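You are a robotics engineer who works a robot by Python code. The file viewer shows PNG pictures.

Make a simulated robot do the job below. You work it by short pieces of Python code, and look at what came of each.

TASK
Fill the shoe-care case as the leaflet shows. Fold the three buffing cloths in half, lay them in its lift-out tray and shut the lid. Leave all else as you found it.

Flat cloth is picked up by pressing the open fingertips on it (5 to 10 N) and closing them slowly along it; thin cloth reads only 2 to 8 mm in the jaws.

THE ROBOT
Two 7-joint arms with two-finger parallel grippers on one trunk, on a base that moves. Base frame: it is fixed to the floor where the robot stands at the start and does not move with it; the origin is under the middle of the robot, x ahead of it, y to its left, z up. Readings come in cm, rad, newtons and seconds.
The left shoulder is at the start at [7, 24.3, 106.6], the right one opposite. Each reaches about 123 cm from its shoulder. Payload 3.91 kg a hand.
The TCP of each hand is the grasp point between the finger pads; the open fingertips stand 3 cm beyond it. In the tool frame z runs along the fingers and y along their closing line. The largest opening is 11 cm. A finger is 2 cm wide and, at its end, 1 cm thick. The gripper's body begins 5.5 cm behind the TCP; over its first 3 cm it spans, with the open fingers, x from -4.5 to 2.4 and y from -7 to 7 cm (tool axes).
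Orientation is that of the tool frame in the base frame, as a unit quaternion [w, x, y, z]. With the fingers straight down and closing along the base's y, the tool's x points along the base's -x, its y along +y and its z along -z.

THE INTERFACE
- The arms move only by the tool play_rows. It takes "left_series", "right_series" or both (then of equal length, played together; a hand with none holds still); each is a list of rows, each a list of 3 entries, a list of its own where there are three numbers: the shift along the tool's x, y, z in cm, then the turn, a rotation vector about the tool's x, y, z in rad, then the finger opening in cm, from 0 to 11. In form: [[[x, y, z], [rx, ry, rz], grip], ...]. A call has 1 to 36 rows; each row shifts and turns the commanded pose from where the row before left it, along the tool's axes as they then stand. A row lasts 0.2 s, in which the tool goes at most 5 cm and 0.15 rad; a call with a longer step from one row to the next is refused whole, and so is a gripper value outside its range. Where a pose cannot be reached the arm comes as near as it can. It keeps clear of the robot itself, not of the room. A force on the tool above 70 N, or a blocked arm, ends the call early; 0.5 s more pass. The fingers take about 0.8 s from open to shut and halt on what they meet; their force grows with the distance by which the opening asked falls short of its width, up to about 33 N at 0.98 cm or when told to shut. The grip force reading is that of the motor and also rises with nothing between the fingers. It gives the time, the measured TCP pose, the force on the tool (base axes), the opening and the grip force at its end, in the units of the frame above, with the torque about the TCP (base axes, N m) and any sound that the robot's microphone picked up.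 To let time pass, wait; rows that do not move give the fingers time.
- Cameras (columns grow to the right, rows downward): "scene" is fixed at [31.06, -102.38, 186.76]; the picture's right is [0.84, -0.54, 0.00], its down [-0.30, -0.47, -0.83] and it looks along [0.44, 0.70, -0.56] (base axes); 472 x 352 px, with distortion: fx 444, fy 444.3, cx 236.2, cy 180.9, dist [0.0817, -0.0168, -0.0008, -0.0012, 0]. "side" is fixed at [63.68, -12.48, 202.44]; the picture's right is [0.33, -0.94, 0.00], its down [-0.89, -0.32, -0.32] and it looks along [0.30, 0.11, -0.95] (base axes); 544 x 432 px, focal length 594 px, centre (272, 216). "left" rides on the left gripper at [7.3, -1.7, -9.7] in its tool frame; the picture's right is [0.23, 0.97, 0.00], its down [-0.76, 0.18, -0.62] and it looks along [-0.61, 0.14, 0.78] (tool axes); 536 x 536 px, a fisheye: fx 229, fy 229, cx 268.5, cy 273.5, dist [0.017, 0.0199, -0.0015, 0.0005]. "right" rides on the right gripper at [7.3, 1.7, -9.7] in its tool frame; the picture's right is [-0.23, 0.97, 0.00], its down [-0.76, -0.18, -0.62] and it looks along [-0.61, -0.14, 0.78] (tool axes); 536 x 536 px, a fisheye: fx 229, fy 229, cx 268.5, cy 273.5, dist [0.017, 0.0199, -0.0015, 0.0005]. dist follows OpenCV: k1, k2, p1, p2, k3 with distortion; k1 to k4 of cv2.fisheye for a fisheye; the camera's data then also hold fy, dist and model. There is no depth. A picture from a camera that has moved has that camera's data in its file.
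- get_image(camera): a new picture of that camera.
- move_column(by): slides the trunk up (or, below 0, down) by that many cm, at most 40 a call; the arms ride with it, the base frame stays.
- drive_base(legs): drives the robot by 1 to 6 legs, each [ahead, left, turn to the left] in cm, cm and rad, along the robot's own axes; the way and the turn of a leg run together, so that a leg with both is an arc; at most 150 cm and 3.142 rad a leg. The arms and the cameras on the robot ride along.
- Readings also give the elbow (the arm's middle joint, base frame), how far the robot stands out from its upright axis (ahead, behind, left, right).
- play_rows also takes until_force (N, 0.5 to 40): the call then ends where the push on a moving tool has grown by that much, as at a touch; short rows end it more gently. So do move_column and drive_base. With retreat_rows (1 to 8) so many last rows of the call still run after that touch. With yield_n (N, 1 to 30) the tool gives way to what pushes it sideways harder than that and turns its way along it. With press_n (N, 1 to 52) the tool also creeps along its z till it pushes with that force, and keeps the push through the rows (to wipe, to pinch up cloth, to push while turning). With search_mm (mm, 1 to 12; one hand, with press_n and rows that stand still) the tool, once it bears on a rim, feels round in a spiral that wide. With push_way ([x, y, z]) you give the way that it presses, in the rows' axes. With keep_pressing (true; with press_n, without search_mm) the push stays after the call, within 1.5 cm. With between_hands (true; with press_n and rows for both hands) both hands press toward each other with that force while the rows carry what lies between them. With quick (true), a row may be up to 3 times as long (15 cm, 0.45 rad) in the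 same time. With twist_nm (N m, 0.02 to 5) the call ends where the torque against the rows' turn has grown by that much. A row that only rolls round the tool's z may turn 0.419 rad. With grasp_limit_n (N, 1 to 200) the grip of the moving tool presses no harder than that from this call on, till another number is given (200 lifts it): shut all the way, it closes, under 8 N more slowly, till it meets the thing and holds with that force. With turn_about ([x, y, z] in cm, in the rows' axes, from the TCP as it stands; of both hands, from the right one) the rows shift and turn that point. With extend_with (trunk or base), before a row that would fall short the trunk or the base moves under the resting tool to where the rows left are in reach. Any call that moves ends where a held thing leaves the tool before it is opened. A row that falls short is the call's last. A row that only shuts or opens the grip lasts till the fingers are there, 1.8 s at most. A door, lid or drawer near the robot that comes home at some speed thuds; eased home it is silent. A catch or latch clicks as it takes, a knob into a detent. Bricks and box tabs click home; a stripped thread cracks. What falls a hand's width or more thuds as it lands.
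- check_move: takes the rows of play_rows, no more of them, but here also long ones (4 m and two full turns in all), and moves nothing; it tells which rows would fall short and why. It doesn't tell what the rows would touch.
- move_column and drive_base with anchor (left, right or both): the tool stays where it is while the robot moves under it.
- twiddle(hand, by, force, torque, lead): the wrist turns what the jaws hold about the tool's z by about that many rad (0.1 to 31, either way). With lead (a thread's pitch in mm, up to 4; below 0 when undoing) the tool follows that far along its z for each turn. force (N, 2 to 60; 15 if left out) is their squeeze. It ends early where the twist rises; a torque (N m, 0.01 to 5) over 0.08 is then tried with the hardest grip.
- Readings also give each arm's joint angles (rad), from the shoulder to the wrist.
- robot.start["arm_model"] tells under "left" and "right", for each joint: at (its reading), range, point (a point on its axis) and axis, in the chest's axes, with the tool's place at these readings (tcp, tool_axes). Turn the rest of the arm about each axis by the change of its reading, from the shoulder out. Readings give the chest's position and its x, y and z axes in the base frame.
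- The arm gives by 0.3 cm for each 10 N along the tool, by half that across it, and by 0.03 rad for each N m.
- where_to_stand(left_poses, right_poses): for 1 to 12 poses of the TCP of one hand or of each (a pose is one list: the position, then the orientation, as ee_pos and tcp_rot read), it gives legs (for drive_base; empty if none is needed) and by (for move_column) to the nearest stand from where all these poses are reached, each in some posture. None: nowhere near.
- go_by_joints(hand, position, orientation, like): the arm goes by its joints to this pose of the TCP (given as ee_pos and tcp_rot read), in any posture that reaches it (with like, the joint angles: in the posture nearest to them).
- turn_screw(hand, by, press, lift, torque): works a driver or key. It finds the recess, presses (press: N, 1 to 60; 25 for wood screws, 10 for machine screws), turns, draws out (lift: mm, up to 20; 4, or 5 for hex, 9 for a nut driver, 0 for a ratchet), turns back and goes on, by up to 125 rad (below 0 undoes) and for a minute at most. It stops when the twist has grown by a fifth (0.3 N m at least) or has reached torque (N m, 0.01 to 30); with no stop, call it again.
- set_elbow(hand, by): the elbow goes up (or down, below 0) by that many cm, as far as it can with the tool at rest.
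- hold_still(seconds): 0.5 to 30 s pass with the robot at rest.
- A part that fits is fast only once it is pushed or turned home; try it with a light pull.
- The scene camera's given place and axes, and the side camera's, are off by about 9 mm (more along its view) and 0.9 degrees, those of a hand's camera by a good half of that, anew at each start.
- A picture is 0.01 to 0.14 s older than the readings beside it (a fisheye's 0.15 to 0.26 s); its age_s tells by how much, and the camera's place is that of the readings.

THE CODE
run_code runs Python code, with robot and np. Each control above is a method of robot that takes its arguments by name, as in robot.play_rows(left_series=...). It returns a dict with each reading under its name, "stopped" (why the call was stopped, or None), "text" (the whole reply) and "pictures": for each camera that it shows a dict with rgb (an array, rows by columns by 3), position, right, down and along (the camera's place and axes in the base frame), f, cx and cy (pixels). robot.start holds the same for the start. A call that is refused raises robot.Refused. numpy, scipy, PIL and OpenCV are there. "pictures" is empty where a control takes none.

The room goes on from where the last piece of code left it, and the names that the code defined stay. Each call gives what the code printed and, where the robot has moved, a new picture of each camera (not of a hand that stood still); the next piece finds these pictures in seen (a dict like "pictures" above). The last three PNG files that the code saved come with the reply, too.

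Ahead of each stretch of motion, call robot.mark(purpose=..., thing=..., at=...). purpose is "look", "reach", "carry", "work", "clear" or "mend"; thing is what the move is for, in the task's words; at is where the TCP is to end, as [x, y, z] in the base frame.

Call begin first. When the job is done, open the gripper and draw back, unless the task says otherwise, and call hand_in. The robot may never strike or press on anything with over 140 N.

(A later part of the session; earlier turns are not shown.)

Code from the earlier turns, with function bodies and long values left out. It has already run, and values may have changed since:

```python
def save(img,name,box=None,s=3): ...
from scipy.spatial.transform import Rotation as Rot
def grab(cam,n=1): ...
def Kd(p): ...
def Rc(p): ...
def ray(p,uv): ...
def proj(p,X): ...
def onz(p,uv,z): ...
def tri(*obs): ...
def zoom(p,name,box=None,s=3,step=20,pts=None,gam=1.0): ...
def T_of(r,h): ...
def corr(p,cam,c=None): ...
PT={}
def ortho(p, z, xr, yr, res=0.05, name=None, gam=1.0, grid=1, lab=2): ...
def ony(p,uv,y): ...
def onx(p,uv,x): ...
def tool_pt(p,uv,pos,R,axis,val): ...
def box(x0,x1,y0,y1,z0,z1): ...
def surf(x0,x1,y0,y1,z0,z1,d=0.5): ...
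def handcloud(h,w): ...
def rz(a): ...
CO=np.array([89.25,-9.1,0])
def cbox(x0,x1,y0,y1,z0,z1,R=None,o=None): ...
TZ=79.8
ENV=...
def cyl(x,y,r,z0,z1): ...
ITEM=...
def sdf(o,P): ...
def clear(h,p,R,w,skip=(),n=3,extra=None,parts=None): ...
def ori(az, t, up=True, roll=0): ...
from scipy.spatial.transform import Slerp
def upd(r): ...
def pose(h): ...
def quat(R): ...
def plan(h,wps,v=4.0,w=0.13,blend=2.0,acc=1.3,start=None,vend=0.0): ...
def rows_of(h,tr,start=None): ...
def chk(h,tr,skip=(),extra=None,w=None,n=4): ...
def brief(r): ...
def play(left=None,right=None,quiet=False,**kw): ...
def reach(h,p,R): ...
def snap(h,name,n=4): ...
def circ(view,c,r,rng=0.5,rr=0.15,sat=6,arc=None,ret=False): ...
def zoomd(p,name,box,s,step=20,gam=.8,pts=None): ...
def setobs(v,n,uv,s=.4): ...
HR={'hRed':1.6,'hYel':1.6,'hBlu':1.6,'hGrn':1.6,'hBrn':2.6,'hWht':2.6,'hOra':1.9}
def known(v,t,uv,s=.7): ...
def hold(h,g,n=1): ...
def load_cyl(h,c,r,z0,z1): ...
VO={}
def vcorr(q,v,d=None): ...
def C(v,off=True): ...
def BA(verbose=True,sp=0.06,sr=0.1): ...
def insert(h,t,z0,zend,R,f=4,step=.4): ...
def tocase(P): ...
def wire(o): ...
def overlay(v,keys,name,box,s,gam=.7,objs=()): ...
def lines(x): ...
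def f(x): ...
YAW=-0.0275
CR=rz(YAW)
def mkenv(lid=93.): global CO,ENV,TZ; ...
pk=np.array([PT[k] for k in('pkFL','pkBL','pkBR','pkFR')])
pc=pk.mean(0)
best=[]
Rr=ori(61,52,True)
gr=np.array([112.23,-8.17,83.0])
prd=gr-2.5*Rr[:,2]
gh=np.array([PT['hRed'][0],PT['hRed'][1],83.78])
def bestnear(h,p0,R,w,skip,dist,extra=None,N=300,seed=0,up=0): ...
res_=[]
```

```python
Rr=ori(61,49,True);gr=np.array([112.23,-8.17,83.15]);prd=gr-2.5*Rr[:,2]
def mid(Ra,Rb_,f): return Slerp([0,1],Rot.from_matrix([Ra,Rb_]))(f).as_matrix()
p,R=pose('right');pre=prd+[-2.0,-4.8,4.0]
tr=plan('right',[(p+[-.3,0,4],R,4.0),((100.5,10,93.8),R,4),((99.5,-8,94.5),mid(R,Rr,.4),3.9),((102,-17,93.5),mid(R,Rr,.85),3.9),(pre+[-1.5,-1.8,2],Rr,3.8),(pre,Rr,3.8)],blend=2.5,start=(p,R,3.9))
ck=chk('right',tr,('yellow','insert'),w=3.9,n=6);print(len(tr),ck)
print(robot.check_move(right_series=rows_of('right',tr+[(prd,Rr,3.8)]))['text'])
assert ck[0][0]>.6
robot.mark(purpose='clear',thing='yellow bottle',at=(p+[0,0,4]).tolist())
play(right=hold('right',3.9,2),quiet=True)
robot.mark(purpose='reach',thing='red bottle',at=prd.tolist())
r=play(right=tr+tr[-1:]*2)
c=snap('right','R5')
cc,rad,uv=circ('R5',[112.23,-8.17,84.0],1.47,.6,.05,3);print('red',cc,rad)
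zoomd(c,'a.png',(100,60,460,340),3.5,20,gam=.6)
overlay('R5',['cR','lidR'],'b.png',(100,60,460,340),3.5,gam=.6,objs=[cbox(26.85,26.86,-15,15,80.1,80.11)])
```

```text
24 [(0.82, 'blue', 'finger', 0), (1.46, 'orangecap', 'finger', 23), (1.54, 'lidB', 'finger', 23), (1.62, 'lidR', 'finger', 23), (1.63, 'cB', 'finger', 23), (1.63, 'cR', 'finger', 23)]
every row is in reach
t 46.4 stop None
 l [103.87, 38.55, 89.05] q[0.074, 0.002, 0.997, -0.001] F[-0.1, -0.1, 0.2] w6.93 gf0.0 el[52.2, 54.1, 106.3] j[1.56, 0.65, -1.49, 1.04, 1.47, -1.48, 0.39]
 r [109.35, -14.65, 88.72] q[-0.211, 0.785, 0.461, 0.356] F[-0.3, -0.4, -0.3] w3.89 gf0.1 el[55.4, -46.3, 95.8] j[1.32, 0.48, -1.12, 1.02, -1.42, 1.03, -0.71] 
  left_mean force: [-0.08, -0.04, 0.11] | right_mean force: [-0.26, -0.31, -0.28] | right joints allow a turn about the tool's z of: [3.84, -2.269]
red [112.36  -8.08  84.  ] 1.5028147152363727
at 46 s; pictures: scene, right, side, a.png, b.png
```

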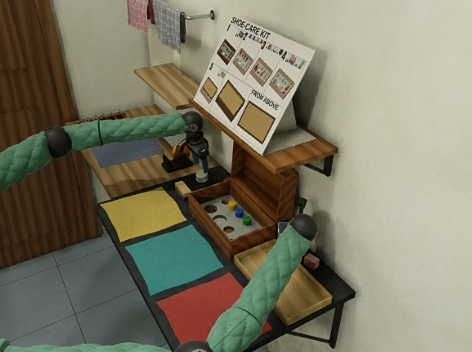

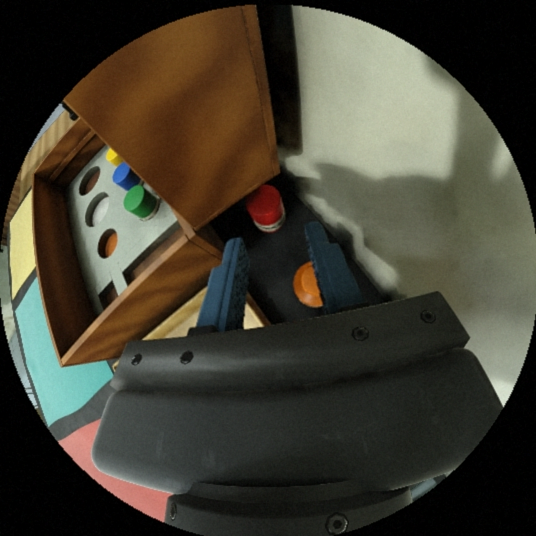

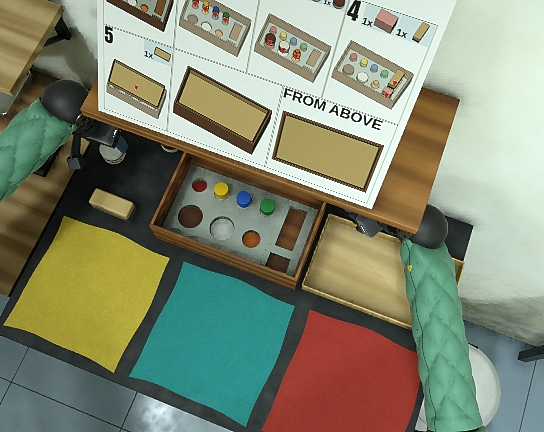

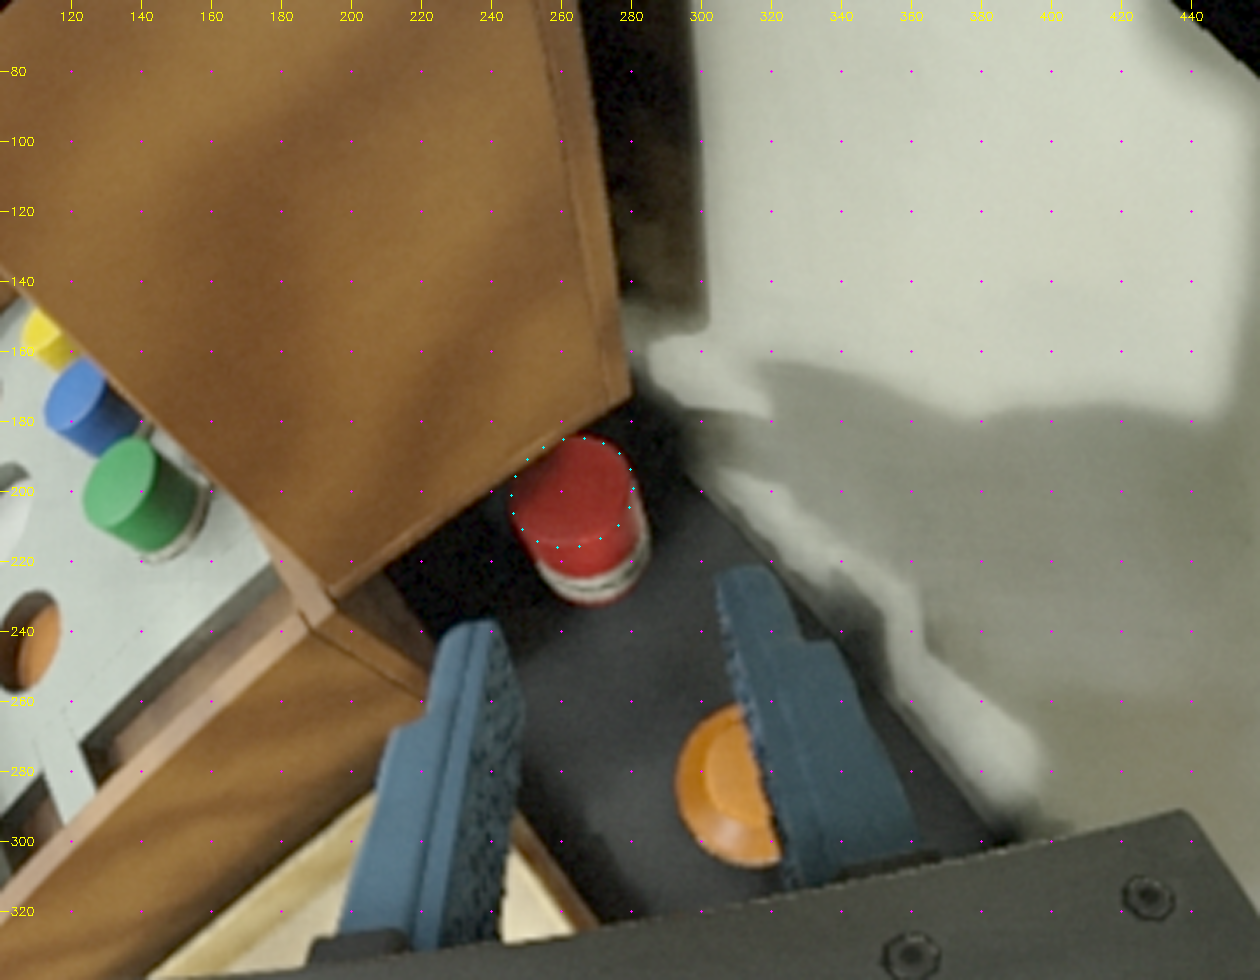

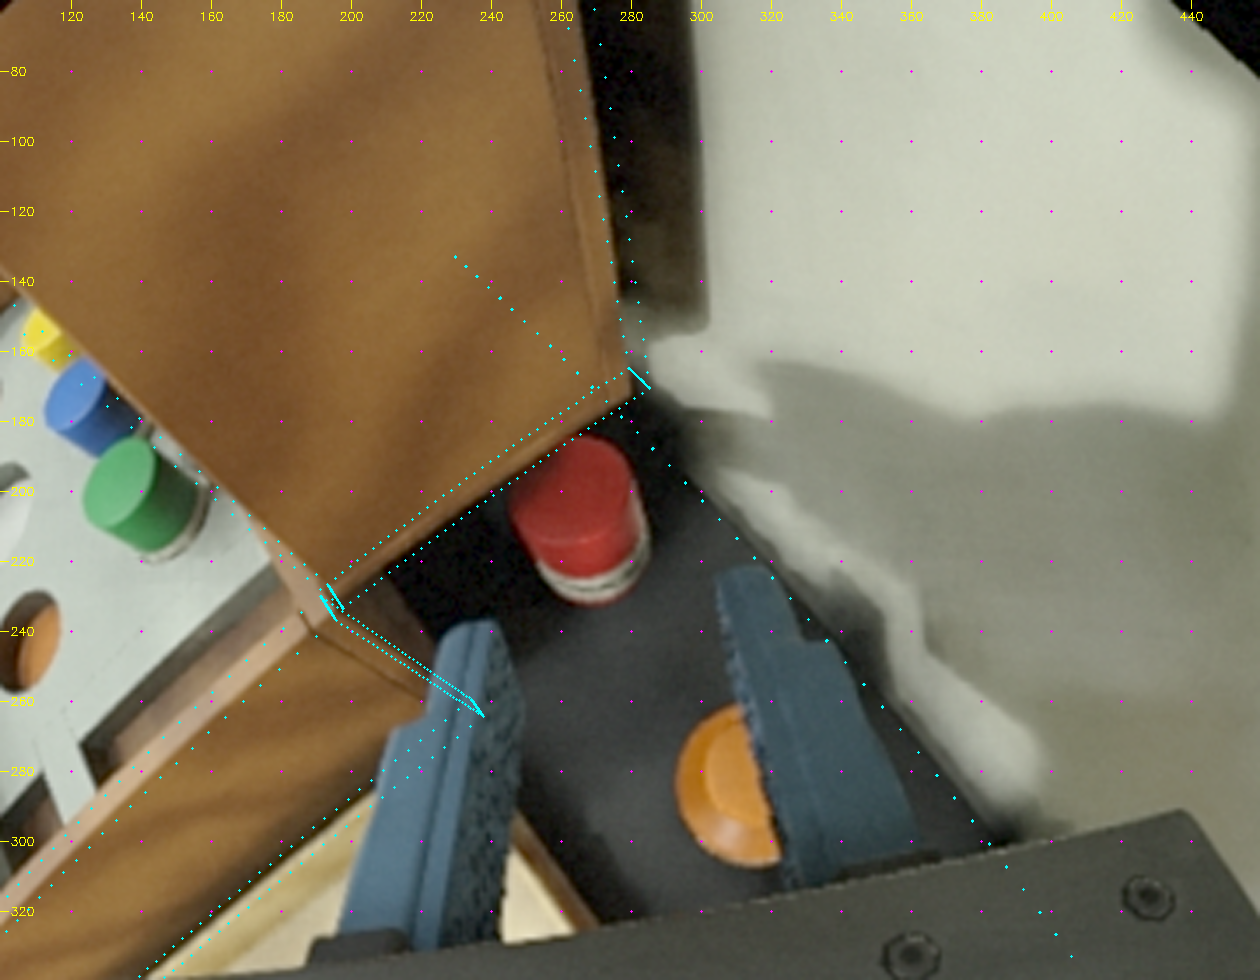

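```python
setobs('R5','red',uv,.6);BA(False);print(PT['red'],VO['R5'])
rd=PT['red']-VO['R5'][:3];ITEM['red']=cyl(rd[0],rd[1],1.48,TZ,84.05)
gr=np.array([rd[0],rd[1],83.15]);prd=gr-2.5*Rr[:,2]
tr=plan('right',[(prd+[-.75,-1.45,1.5],Rr,3.8),(prd,Rr,3.8)],v=.8,acc=.4)
ck=chk('right',tr,(),w=3.8,n=6);print(len(tr),ck);assert ck[0][0]>.3
r=play(right=tr,until_force=5)
if not r['stopped']:
    r=play(right=hold('right',0,1)+hold('right',0,1))
c=snap('right','R6');zoom(c,'a.png',(150,120,400,340),5,20,gam=.6)
```

```text
rms 0.52 [('D1', 'yelBL', [0.1, -2.3]), ('R1', 'pkFL', [1.1, -1.8])]
[112.31  -8.11  84.07] [-0.02  0.01  0.    0.    0.    0.  ]
10 [(0.35, 'wall', 'finger', 9), (0.39, 'red', 'finger', 7), (0.49, 'cB', 'finger', 9), (0.49, 'cR', 'finger', 9), (0.5, 'lidB', 'finger', 9), (0.57, 'lidR', 'finger', 9)]
t 49.5 stop None
 l [103.89, 38.57, 89.01] q[0.074, 0.002, 0.997, -0.001] F[-0.1, -0.1, 0.0] w6.93 gf0.1 el[52.2, 54.1, 106.3] j[1.56, 0.65, -1.49, 1.04, 1.47, -1.48, 0.39]
 r [111.42, -9.72, 84.79] q[-0.212, 0.785, 0.461, 0.356] F[-0.2, -0.3, 0.0] w3.89 gf0.1 el[57.1, -41.3, 94.6] j[1.31, 0.38, -1.13, 0.92, -1.43, 0.99, -0.75] 
  right joints allow a turn about the tool's z of: [3.84, -2.094]
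t 50.9 stop None
 l [103.88, 38.57, 89.02] q[0.074, 0.002, 0.997, -0.001] F[-0.1, 0.0, 0.1] w6.93 gf0.0 el[52.3, 54.1, 106.3] j[1.56, 0.65, -1.49, 1.04, 1.47, -1.48, 0.39]
 r [111.4, -9.69, 84.84] q[-0.209, 0.783, 0.462, 0.359] F[-0.4, -0.9, 2.6] w2.90 gf12.1 el[57.1, -41.4, 94.6] j[1.31, 0.38, -1.13, 0.92, -1.43, 0.98, -0.75] 
  left_mean force: [-0.09, -0.05, 0.07] | right_mean force: [-0.3, -0.69, 0.92] | right joints allow a turn about the tool's z of: [3.84, -2.094]
at 51 s; pictures: scene, right, side, a.png
```

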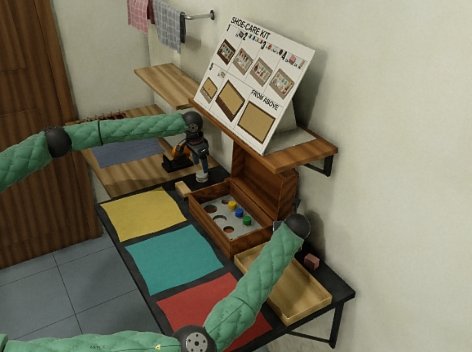

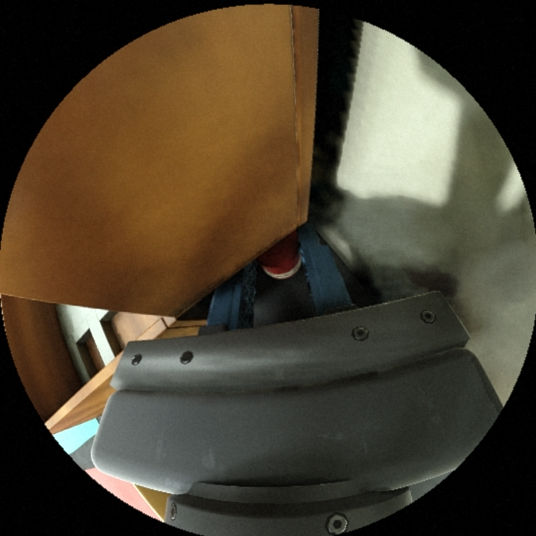

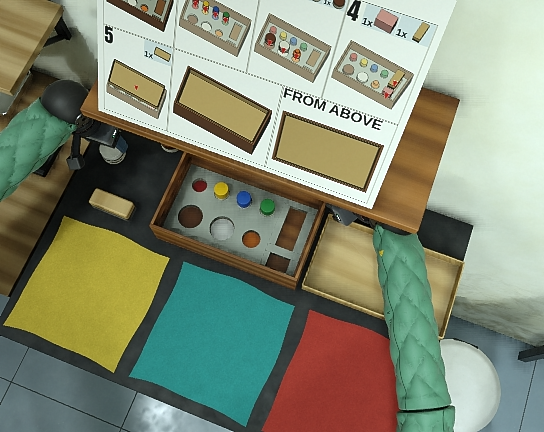

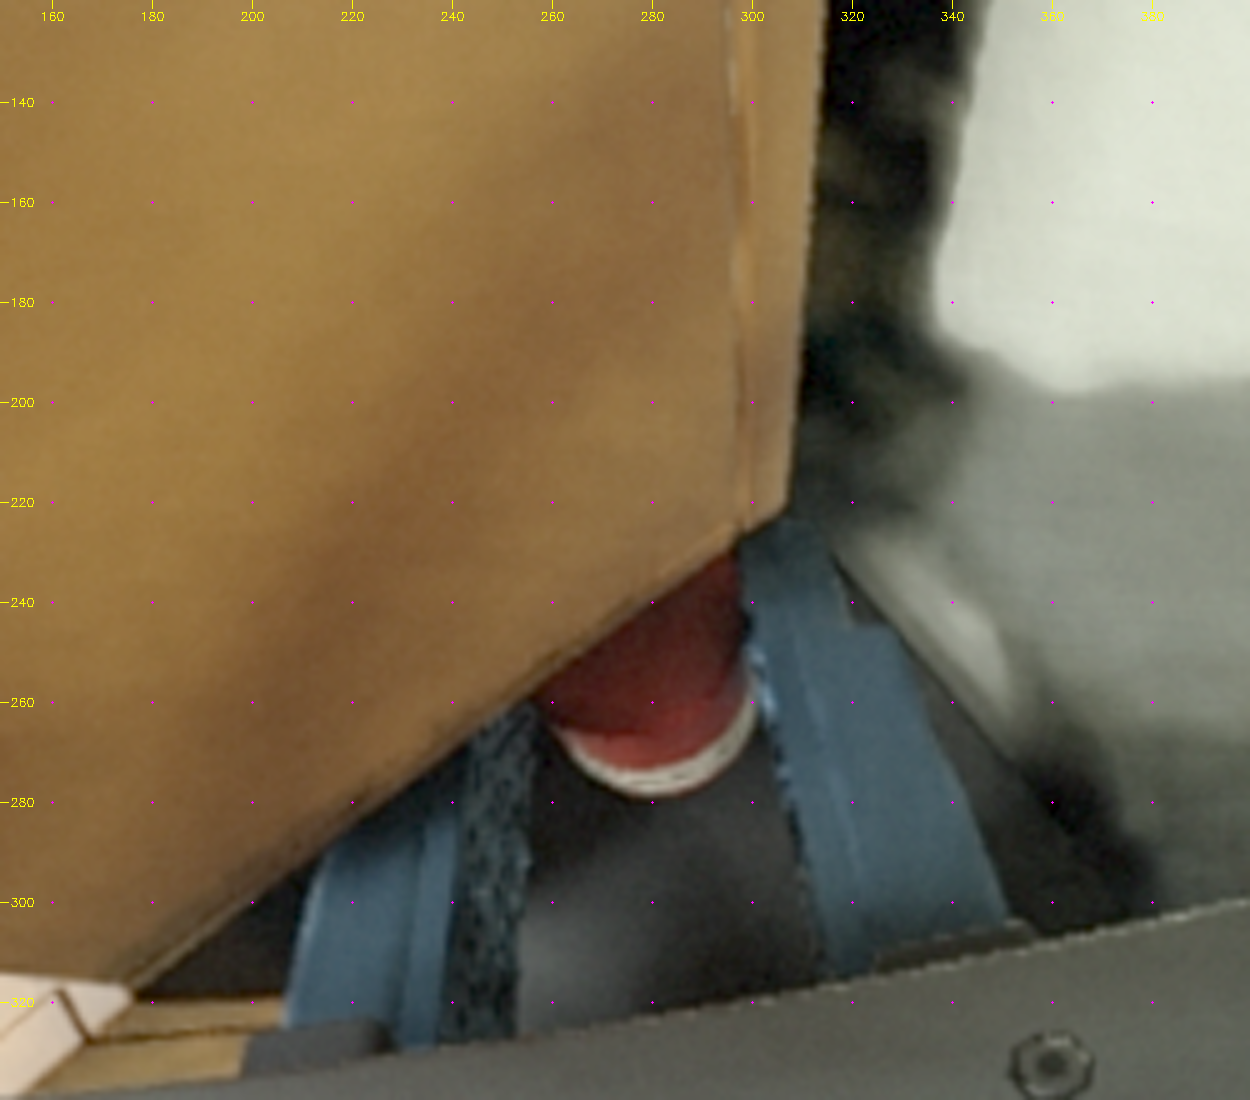

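```python
p,R=pose('right');ld=load_cyl('right',rd,1.48,TZ,84.05);offt=(np.array([rd[0],rd[1],84.03])-p)@R
Rp=ori(69,49,True);hr=PT['hRed'];tg=np.array([hr[0],hr[1],84.81])-Rp@offt;print(tg)
tr=plan('right',[(p+[-.7,-1.35,1.5],Rr),(p+[-2.0,-4.2,3.9],Rr),(p+[-4.6,-6.3,6.8],Rr),((101,-15.5,94.7),Rr),((100,-8,94.9),Rr),((101,10,93.5),Rp),(tg+[0,0,5],Rp),(tg+[0,0,2.2],Rp)],blend=1.5,v=3.5,acc=.5)
ck=chk('right',tr,('red','table','insert'),ld,2.9,7);print(len(tr),ck);assert ck[0][0]>.5
print(robot.check_move(right_series=rows_of('right',tr))['text'])
robot.mark(purpose='carry',thing='red bottle',at=tg.tolist())
r=play(right=tr+tr[-1:]*2)
c=snap('right','R7')
for n in('hBrn','hWht'):
    cc,rad,u=circ('R7',PT[n],HR[n],.4,.08,3);print(n,cc-PT[n],rad)
p,R=pose('right');cc,rad,u=circ('R7',p+R@offt,1.48,.4,0,3);print('bottle',cc,p+R@offt,hr)
zoomd(c,'a.png',(100,100,400,340),4.3,10,gam=.6)
```

```text
[102.48  15.8   85.62]
22 [(0.76, 'wall', 'body', 0), (0.81, 'lidB', 'finger', 1), (0.88, 'lidR', 'finger', 1), (0.92, 'orangecap', 'load', 4), (1.05, 'cB', 'finger', 0), (1.05, 'cR', 'finger', 0), (1.15, 'orange', 'load', 3)]
every row is in reach
t 56.0 stop None
 l [103.88, 38.58, 89.02] q[0.074, 0.001, 0.997, -0.001] F[-0.2, -0.1, 0.2] w6.93 gf0.1 el[52.3, 54.1, 106.3] j[1.56, 0.65, -1.49, 1.05, 1.47, -1.48, 0.39]
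 r [102.42, 15.74, 87.78] q[-0.236, 0.751, 0.514, 0.34] F[-0.2, -0.3, -0.4] w2.90 gf12.4 el[59.5, -31.5, 95.2] j[1.34, 0.2, -1.22, 1.08, -1.56, 0.93, -0.49] 
  left_mean force: [-0.17, -0.09, 0.26] | right_mean force: [-0.21, -0.3, -0.48] | right joints allow a turn about the tool's z of: [3.491, -2.443]
hBrn [-0.12  0.2   0.  ] 2.4487211734947376
hWht [ 0.   -0.34  0.  ] 2.601265545634078
bottle [103.24  17.56  86.96] [103.12  17.43  86.96] [103.17  17.49  82.12]
at 56 s; pictures: scene, right, side, a.png
```

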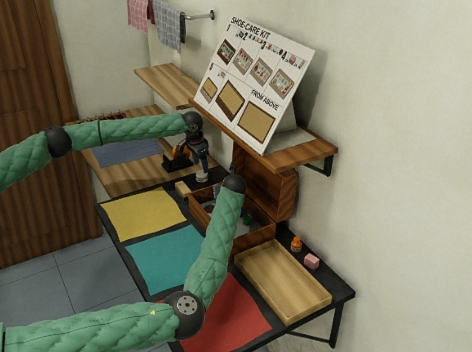

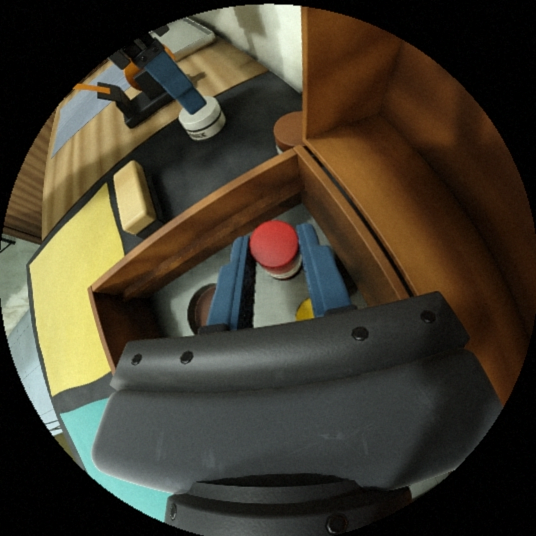

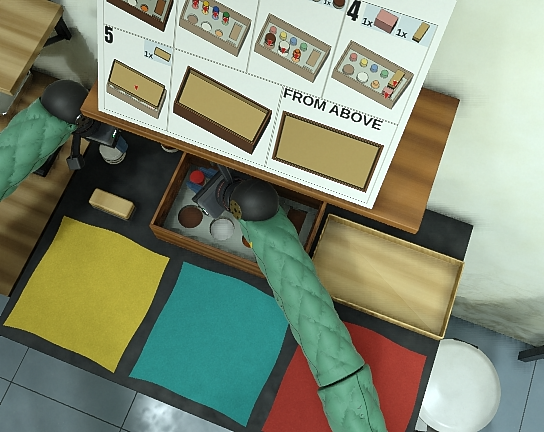

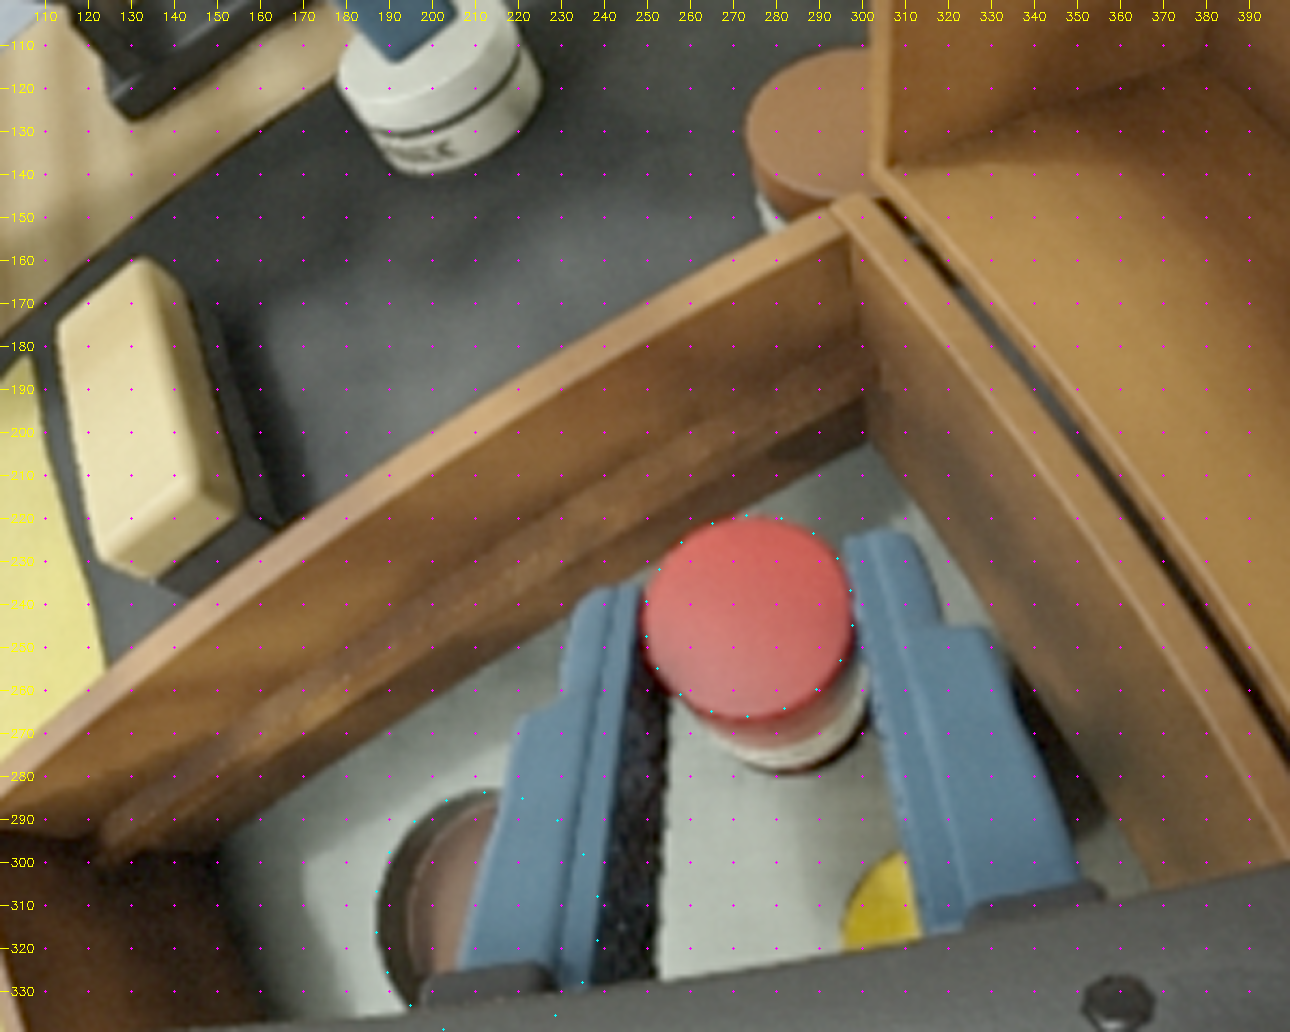

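```python
c=C('R7')
print('corner',onz(c,(301.5,203),82.15),'from R3/R4',onz(C('R3'),(377.5,223.5),82.15),onz(C('R4'),(388,244.3),82.15))
cb,rad,u=circ('R7',[103.2,17.5,83.1],1.47,.4,0,3,arc=(215,335));print('bottom',cb)
ch,rad,u=circ('R7',PT['hBrn'],2.62,.3,0,3,arc=(100,215));print('hBrn',ch-PT['hBrn'])
zoomd(c,'a.png',(170,190,330,340),7,10,gam=.6)
```

```text
corner [[107.16  20.97  82.15]] from R3/R4 [[107.28  21.06  82.15]] [[107.15  21.05  82.15]]
bottom [103.17  17.42  83.1 ]
hBrn [0.01 0.03 0.  ]
at 56 s; pictures: a.png
```

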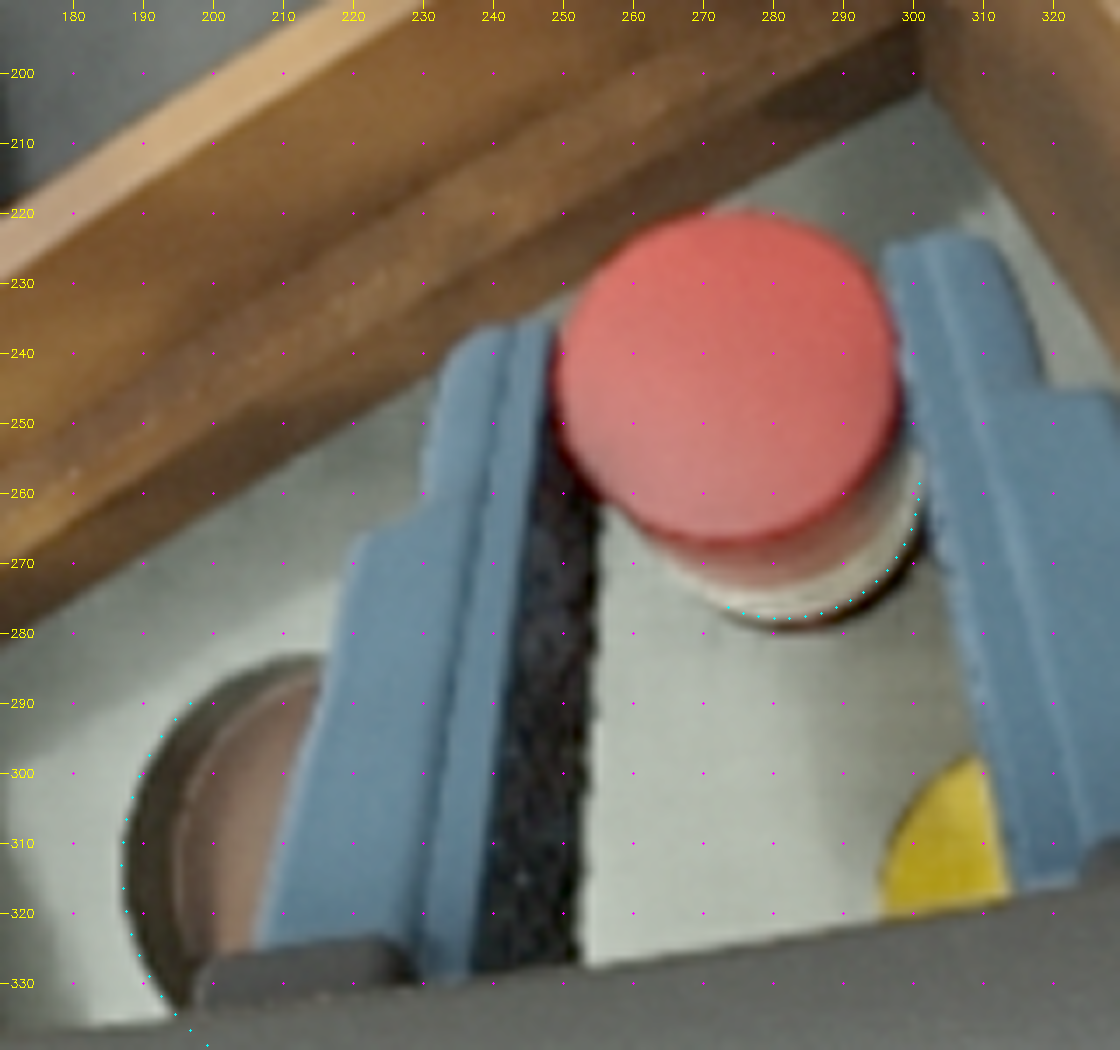

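```python
p,R=pose('right')
r=insert('right',p[:2]+[-.01,.02],p[2],85.6,Rp)
```

```text
t 58.5 stop stopped in row 8 (right hand): the force on the tool changed by as much as was asked; the commanded pose now lies on the row's line, as far along as the tool got
 l [103.82, 38.55, 88.99] q[0.074, 0.002, 0.997, -0.001] F[-0.3, 0.1, 0.3] w6.93 gf0.1 el[52.2, 54.1, 106.3] j[1.56, 0.65, -1.49, 1.05, 1.46, -1.48, 0.39]
 r [102.36, 15.68, 85.64] q[-0.236, 0.746, 0.519, 0.344] F[0.5, -0.6, 0.9] w2.90 gf12.3 el[59.3, -31.6, 94.0] j[1.31, 0.2, -1.22, 1.08, -1.56, 0.91, -0.52] 
  right joints allow a turn about the tool's z of: [3.491, -2.443] | stopped in row 8 (right hand): the force on the tool changed by as much as was asked; the commanded pose now lies on the row's line, as far along as the tool got
at 59 s; pictures: scene, right, side
```

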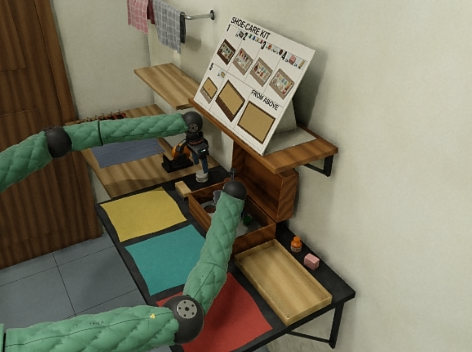

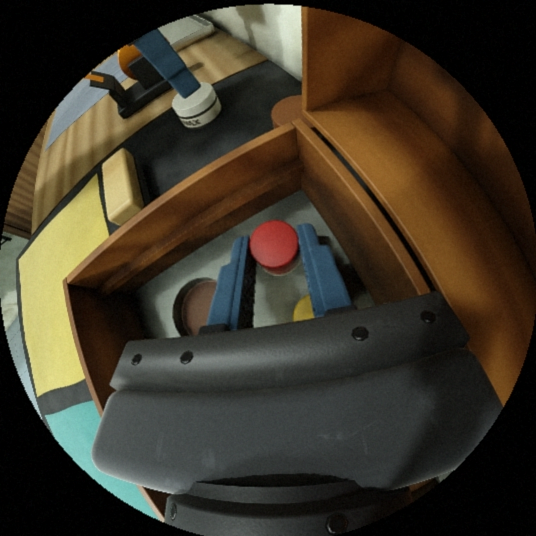

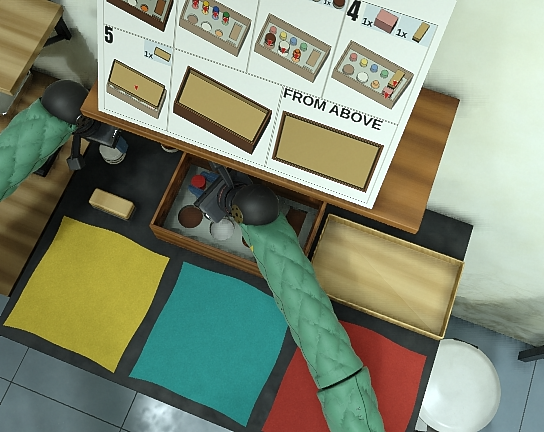

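```python
snap('right','R8')
ITEM['red']=cyl(103.17,17.49,1.48,TZ,84.85)
ITEM['orange']=cyl(111.27,-15.9,1.8,TZ,82.6);ITEM['orangecap']=cyl(111.27,-15.9,1.15,TZ,84.75)
Ro=ori(10,18,False);go=np.array([111.27,-15.9,84.1]);po=go-2.55*Ro[:,2]
print(po,clear('right',po,Ro,4.2,('orangecap',),5))
p,R=pose('right');pre=po+[-.8,-.3,3.6]
tr=plan('right',[(p+[-.2,-.3,3.5],Rp,3.6),((100.5,11,93),mid(Rp,Ro,.08),3.8),((99,-6,94.5),mid(Rp,Ro,.6),4),((102,-17,93.8),Ro,4.2),(pre+[-1.5,-.3,1.5],Ro,4.2),(pre,Ro,4.2)],blend=2.5,start=(p,R,3.6))
ck=chk('right',tr,('red','insert'),n=6);print(len(tr),ck)
txt=robot.check_move(right_series=rows_of('right',tr+[(po,Ro,4.2)]))['text'];print(txt)
assert ck[0][0]>.5 and 'every row' in txt
robot.mark(purpose='clear',thing='red bottle',at=(p+[0,0,3.5]).tolist())
play(right=hold('right',3.6,2),quiet=True)
robot.mark(purpose='reach',thing='orange cleaner bottle',at=po.tolist())
r=play(right=tr+tr[-1:]*2)
c=snap('right','R9')
cc,rad,uv=circ('R9',PT['orange'],1.12,.5,.08,3);print('ora',cc,rad);setobs('R9','orange',uv)
zoomd(c,'a.png',(100,100,400,320),4.3,10,gam=.7)
```

```text
[110.49 -16.04  86.53] [(0.78, 'lidR', 'body'), (0.89, 'orange', 'finger'), (2.03, 'wall', 'body'), (2.39, 'lidB', 'body'), (2.79, 'cR', 'body')]
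24 [(-0.57, 'brR', 'wrist', 21), (1.1, 'lidR', 'body', 23), (1.25, 'cB', 'finger', 0), (1.27, 'ledL', 'finger', 0), (1.28, 'yellow', 'finger', 0), (1.83, 'cR', 'finger', 13)]
every row is in reach
Traceback (most recent call last):
  File "code43", line 11, in <module>
    assert ck[0][0]>.5 and 'every row' in txt
           ^^^^^^^^^^^^^^^^^^^^^^^^^^^^^^^^^^
AssertionError
at 59 s; pictures: scene, side
```

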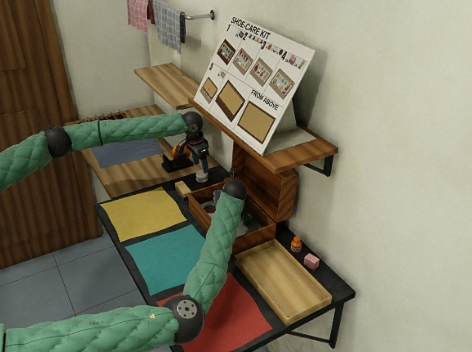

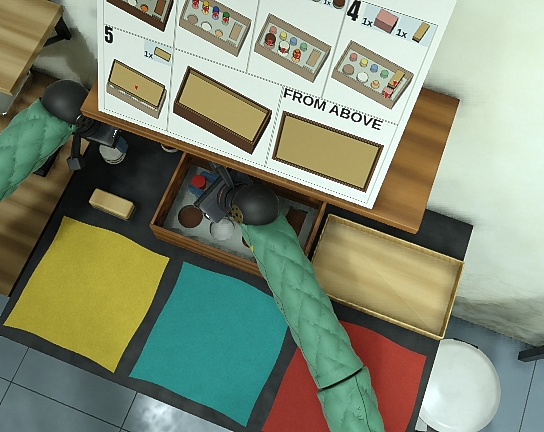

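```python
Sc=C('S0');print(onx(Sc,[(333,155),(330,176),(324,157)],115.0),ony(Sc,[(304,164.5),(325,175)],-22.5))
def brackets():
    for k,y in(('brR',-13.2),('brL',35.2)):
        ENV[k]=cbox(25.5,27,y-1.8,y+1.8,112,121.2)
        a=CO+CR@[26.5,y,112.3];b=CO+CR@[9,y,122];d=(b-a)/np.linalg.norm(b-a);yv=CR[:,1]
        ENV[k+'s']=('b',(a+b)/2,np.stack([d,yv,np.cross(d,yv)],1),np.array([np.linalg.norm(b-a)/2,1.8,.9]))
        ENV[k+'t']=cbox(6,27,y-1.8,y+1.8,120.3,121.2)
brackets()
overlay('S0',['brR','brRs','shelf'],'b.png',(250,120,350,200),10)
Ro=ori(14,20,False);po=go-2.55*Ro[:,2];pre=po+[-.8,-.3,3.6]
print(po,clear('right',po,Ro,4.2,('orangecap',),5))
tr=plan('right',[(p+[-.2,-.3,3.5],Rp,3.6),((100.5,11,93),mid(Rp,Ro,.08),3.8),((99,-6,94.5),mid(Rp,Ro,.6),4),((102,-17,93.5),Ro,4.2),(pre+[-1.5,-.3,1.5],Ro,4.2),(pre,Ro,4.2)],blend=2.5,start=(p,R,3.6))
ck=chk('right',tr,('red','insert'),n=8);print(len(tr),ck)
txt=robot.check_move(right_series=rows_of('right',tr+[(po,Ro,4.2)]))['text'];print(txt)
assert ck[0][0]>.5 and 'every row' in txt
robot.mark(purpose='clear',thing='red bottle',at=(p+[0,0,3.5]).tolist())
play(right=hold('right',3.6,2),quiet=True)
robot.mark(purpose='reach',thing='orange cleaner bottle',at=po.tolist())
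r=play(right=tr+tr[-1:]*2)
c=snap('right','R9')
cc,rad,uv=circ('R9',PT['orange'],1.12,.5,.08,3);print('ora',cc,rad);setobs('R9','orange',uv)
zoomd(c,'a.png',(100,100,400,320),4.3,10,gam=.7)
```

```text
[[115.   -23.3  120.28]
 [115.   -23.42 113.07]
 [115.   -19.9  117.86]] [[104.94 -22.5  119.92]
 [113.82 -22.5  113.32]]
[110.42 -16.11  86.5 ] [(0.86, 'orange', 'finger'), (0.96, 'lidR', 'body'), (2.2, 'wall', 'body'), (2.61, 'lidB', 'body'), (2.98, 'cR', 'body')]
25 [(1.25, 'cB', 'finger', 0), (1.26, 'yellow', 'finger', 0), (1.27, 'ledL', 'finger', 0), (1.28, 'lidR', 'body', 24), (1.74, 'cR', 'finger', 14), (1.9, 'cL', 'finger', 0), (1.96, 'lidB', 'body', 0), (2.38, 'blue', 'body', 0)]
every row is in reach
t 64.8 stop None
 l [103.81, 38.55, 89.0] q[0.074, 0.002, 0.997, -0.001] F[-0.2, 0.2, 0.1] w6.93 gf0.0 el[52.2, 54.2, 106.3] j[1.56, 0.65, -1.49, 1.05, 1.47, -1.48, 0.39]
 r [109.45, -16.49, 90.11] q[0.17, -0.119, 0.978, 0.021] F[-0.3, -0.5, 0.0] w4.22 gf0.0 el[58.1, -42.2, 105.4] j[1.54, 0.41, -1.44, 0.99, -1.78, 1.32, -2.8] 
  left_mean force: [-0.08, 0.12, 0.1] | right_mean force: [-0.09, -0.28, 0.03] | right joints allow a turn about the tool's z of: [5.934, -0.175]
ora [111.32 -16.05  84.68] 1.136287229713271
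at 65 s; pictures: scene, right, side, b.png, a.png
```

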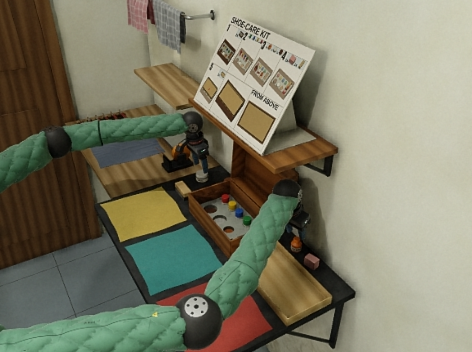

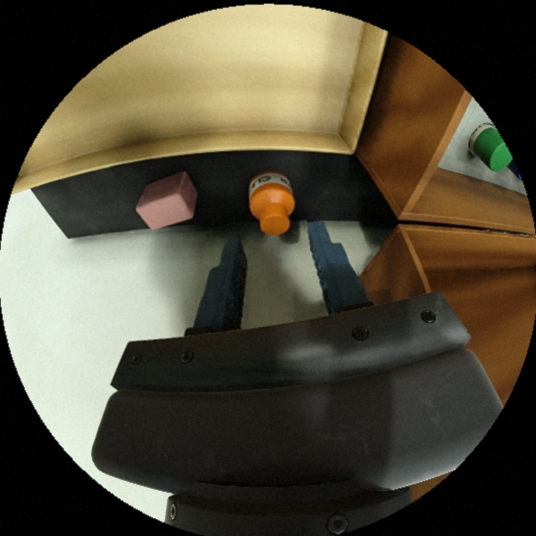

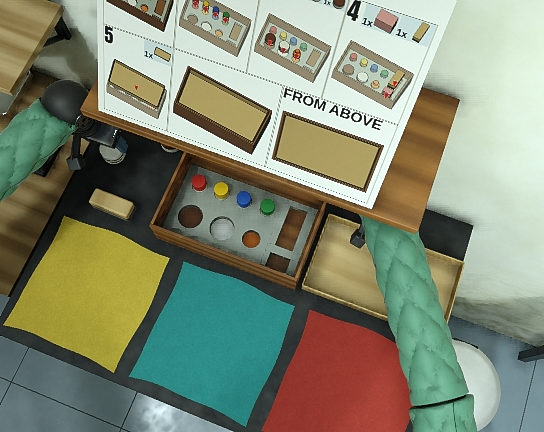

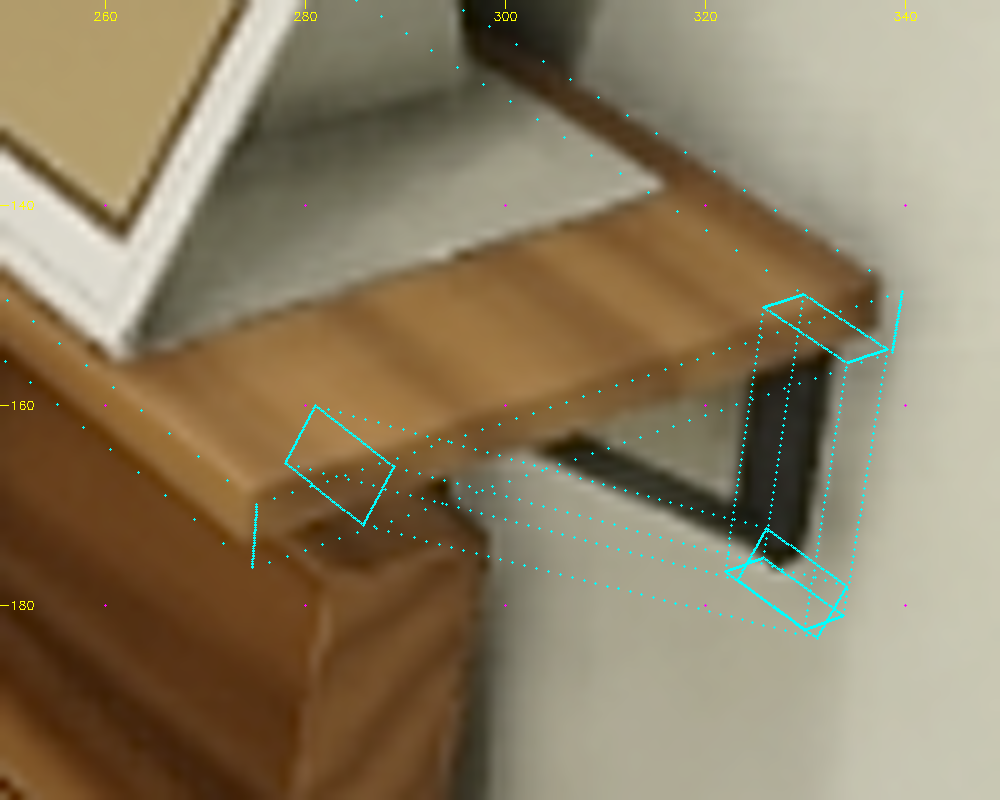

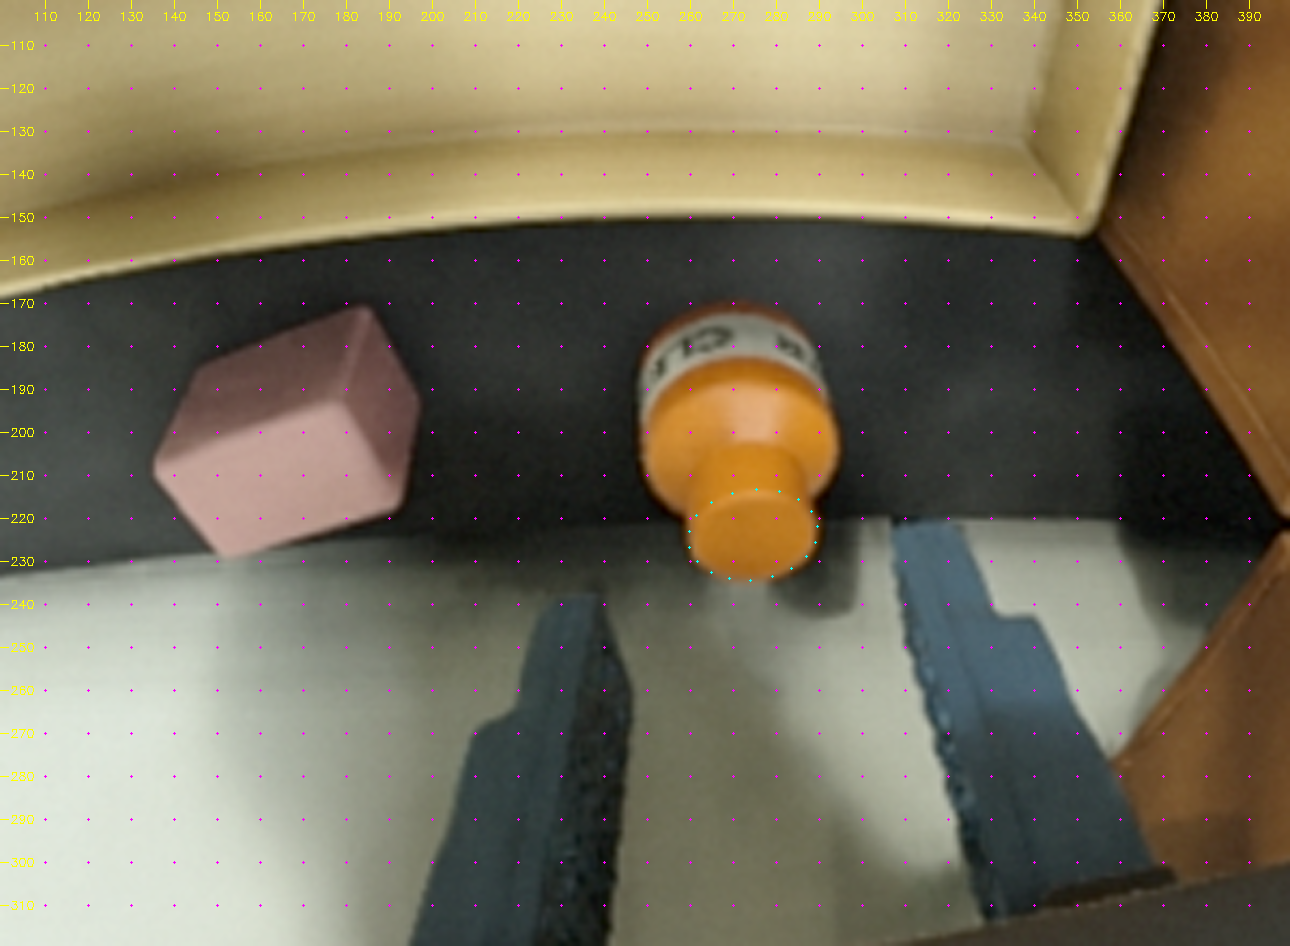

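```python
for n,a in [('pkFL',(178.5,192.5)),('pkBL',(192.8,218.8)),('pkBR',(151,229.8)),('pkFR',(134.3,208)),('trayBL',(354,155))]: setobs('R9',n,a,1.0)
BA(False);o=PT['orange']-VO['R9'][:3];print(o)
go=np.array([o[0],o[1],84.1]);po=go-2.55*Ro[:,2]
tr=plan('right',[(po+[-.25,-.1,1.8],Ro,4),(po,Ro,3.8)],v=2.2);tr+=[(po,Ro,3.8),(po,Ro,0)]
r=play(right=tr);assert 1.9<r['right_width']<2.5
c=snap('right','R10');cc,rad,uv=circ('R10',o,1.12,.4,.05,3);print('in hand',cc,rad);zoomd(c,'a.png',(200,160,350,310),5,10,gam=.7)
p,R=pose('right');offt=((o+cc)/2-p)@R;ld=np.vstack([load_cyl('right',o,1.8,TZ,82.6),load_cyl('right',o,1.15,82.6,84.7)])
ITEM.pop('orangecap');ho=PT['hOra'];tg=np.array([ho[0],ho[1],o[2]+.78])-Ro@offt;print(tg)
tr=plan('right',[(p+[-.6,-.3,4],Ro),((103.5,-17,94),Ro),((99,-12,96.4),Ro),((96.5,-4,96.4),Ro),(tg+[0,-.6,7],Ro),(tg+[0,0,4.5],Ro),(tg+[0,0,2.2],Ro)],blend=2)
ck=chk('right',tr,('orange','table','insert'),ld,2.2,6);print(len(tr),ck);assert ck[0][0]>.6
print(clear('right',tg,Ro,3.5,('orange',),4))
robot.mark(purpose='carry',thing='orange cleaner bottle',at=tg.tolist())
r=play(right=tr+tr[-1:]*2)
c=snap('right','R11')
for n in('hBrn','hWht'):
    cc,rad,u=circ('R11',PT[n],HR[n],.4,.08,3);print(n,cc-PT[n],rad)
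p,R=pose('right');cc,rad,u=circ('R11',p+R@offt,1.12,.4,0,3);print('bottle',cc,p+R@offt,ho)
cb,rad,u=circ('R11',p+R@offt-[0,0,o[2]-80.12],1.76,.4,0,3,arc=(130,240));print('bottom',cb)
zoomd(c,'b.png',(140,100,440,320),4.3,10,gam=.7)
```

```text
rms 0.56 [('D1', 'yelBL', [0.1, -2.3]), ('R1', 'pkFL', [1.2, -2.4])]
[111.23 -16.05  84.78]
t 67.4 stop None
 l [103.81, 38.53, 89.01] q[0.074, 0.002, 0.997, -0.001] F[-0.2, 0.0, -0.1] w6.93 gf0.0 el[52.2, 54.2, 106.3] j[1.56, 0.65, -1.49, 1.05, 1.47, -1.48, 0.39]
 r [110.37, -16.25, 86.51] q[0.175, -0.119, 0.977, 0.021] F[-0.3, -1.2, 1.8] w2.08 gf12.1 el[58.4, -41.3, 103.7] j[1.51, 0.39, -1.45, 0.95, -1.8, 1.27, -2.81] 
  left_mean force: [-0.09, 0.04, 0.02] | right_mean force: [-0.23, -0.57, 0.24] | right joints allow a turn about the tool's z of: [5.934, -0.175]
in hand [111.39 -16.05  84.78] 1.0739616828517438
[94.67  2.7  87.3 ]
13 [(1.11, 'cR', 'load', 5), (1.18, 'lidR', 'body', 0), (2.42, 'wall', 'body', 0), (2.49, 'shelf', 'wrist', 5), (2.51, 'tray', 'load', 2), (3.32, 'cF', 'finger', 12)]
[(1.96, 'insert', 'finger'), (2.43, 'cF', 'finger'), (4.03, 'table', 'finger'), (4.18, 'green', 'finger')]
t 70.5 stop None
 l [103.8, 38.59, 89.01] q[0.074, 0.001, 0.997, -0.001] F[0.0, 0.1, 0.1] w6.93 gf0.0 el[52.2, 54.1, 106.3] j[1.56, 0.65, -1.49, 1.05, 1.47, -1.48, 0.39]
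 r [94.67, 2.74, 89.56] q[0.17, -0.119, 0.978, 0.022] F[-0.2, -0.6, -0.4] w2.08 gf12.0 el[58.8, -40.2, 105.3] j[1.54, 0.37, -1.48, 1.41, -1.86, 1.39, -2.33] 
  left_mean force: [-0.05, 0.03, 0.07] | right_mean force: [-0.28, -0.38, -0.49] | right joints allow a turn about the tool's z of: [5.76, -0.698]
hBrn [ 0.03 -0.18  0.  ] 2.548418559009598
hWht [ 0.08 -0.12  0.  ] 2.561994528748693
bottle [95.53  2.9  87.82] [95.59  2.94 87.82] [95.6   2.9  82.13]
bottom [95.68  2.97 83.16]
at 71 s; pictures: scene, right, side, a.png, b.png
```

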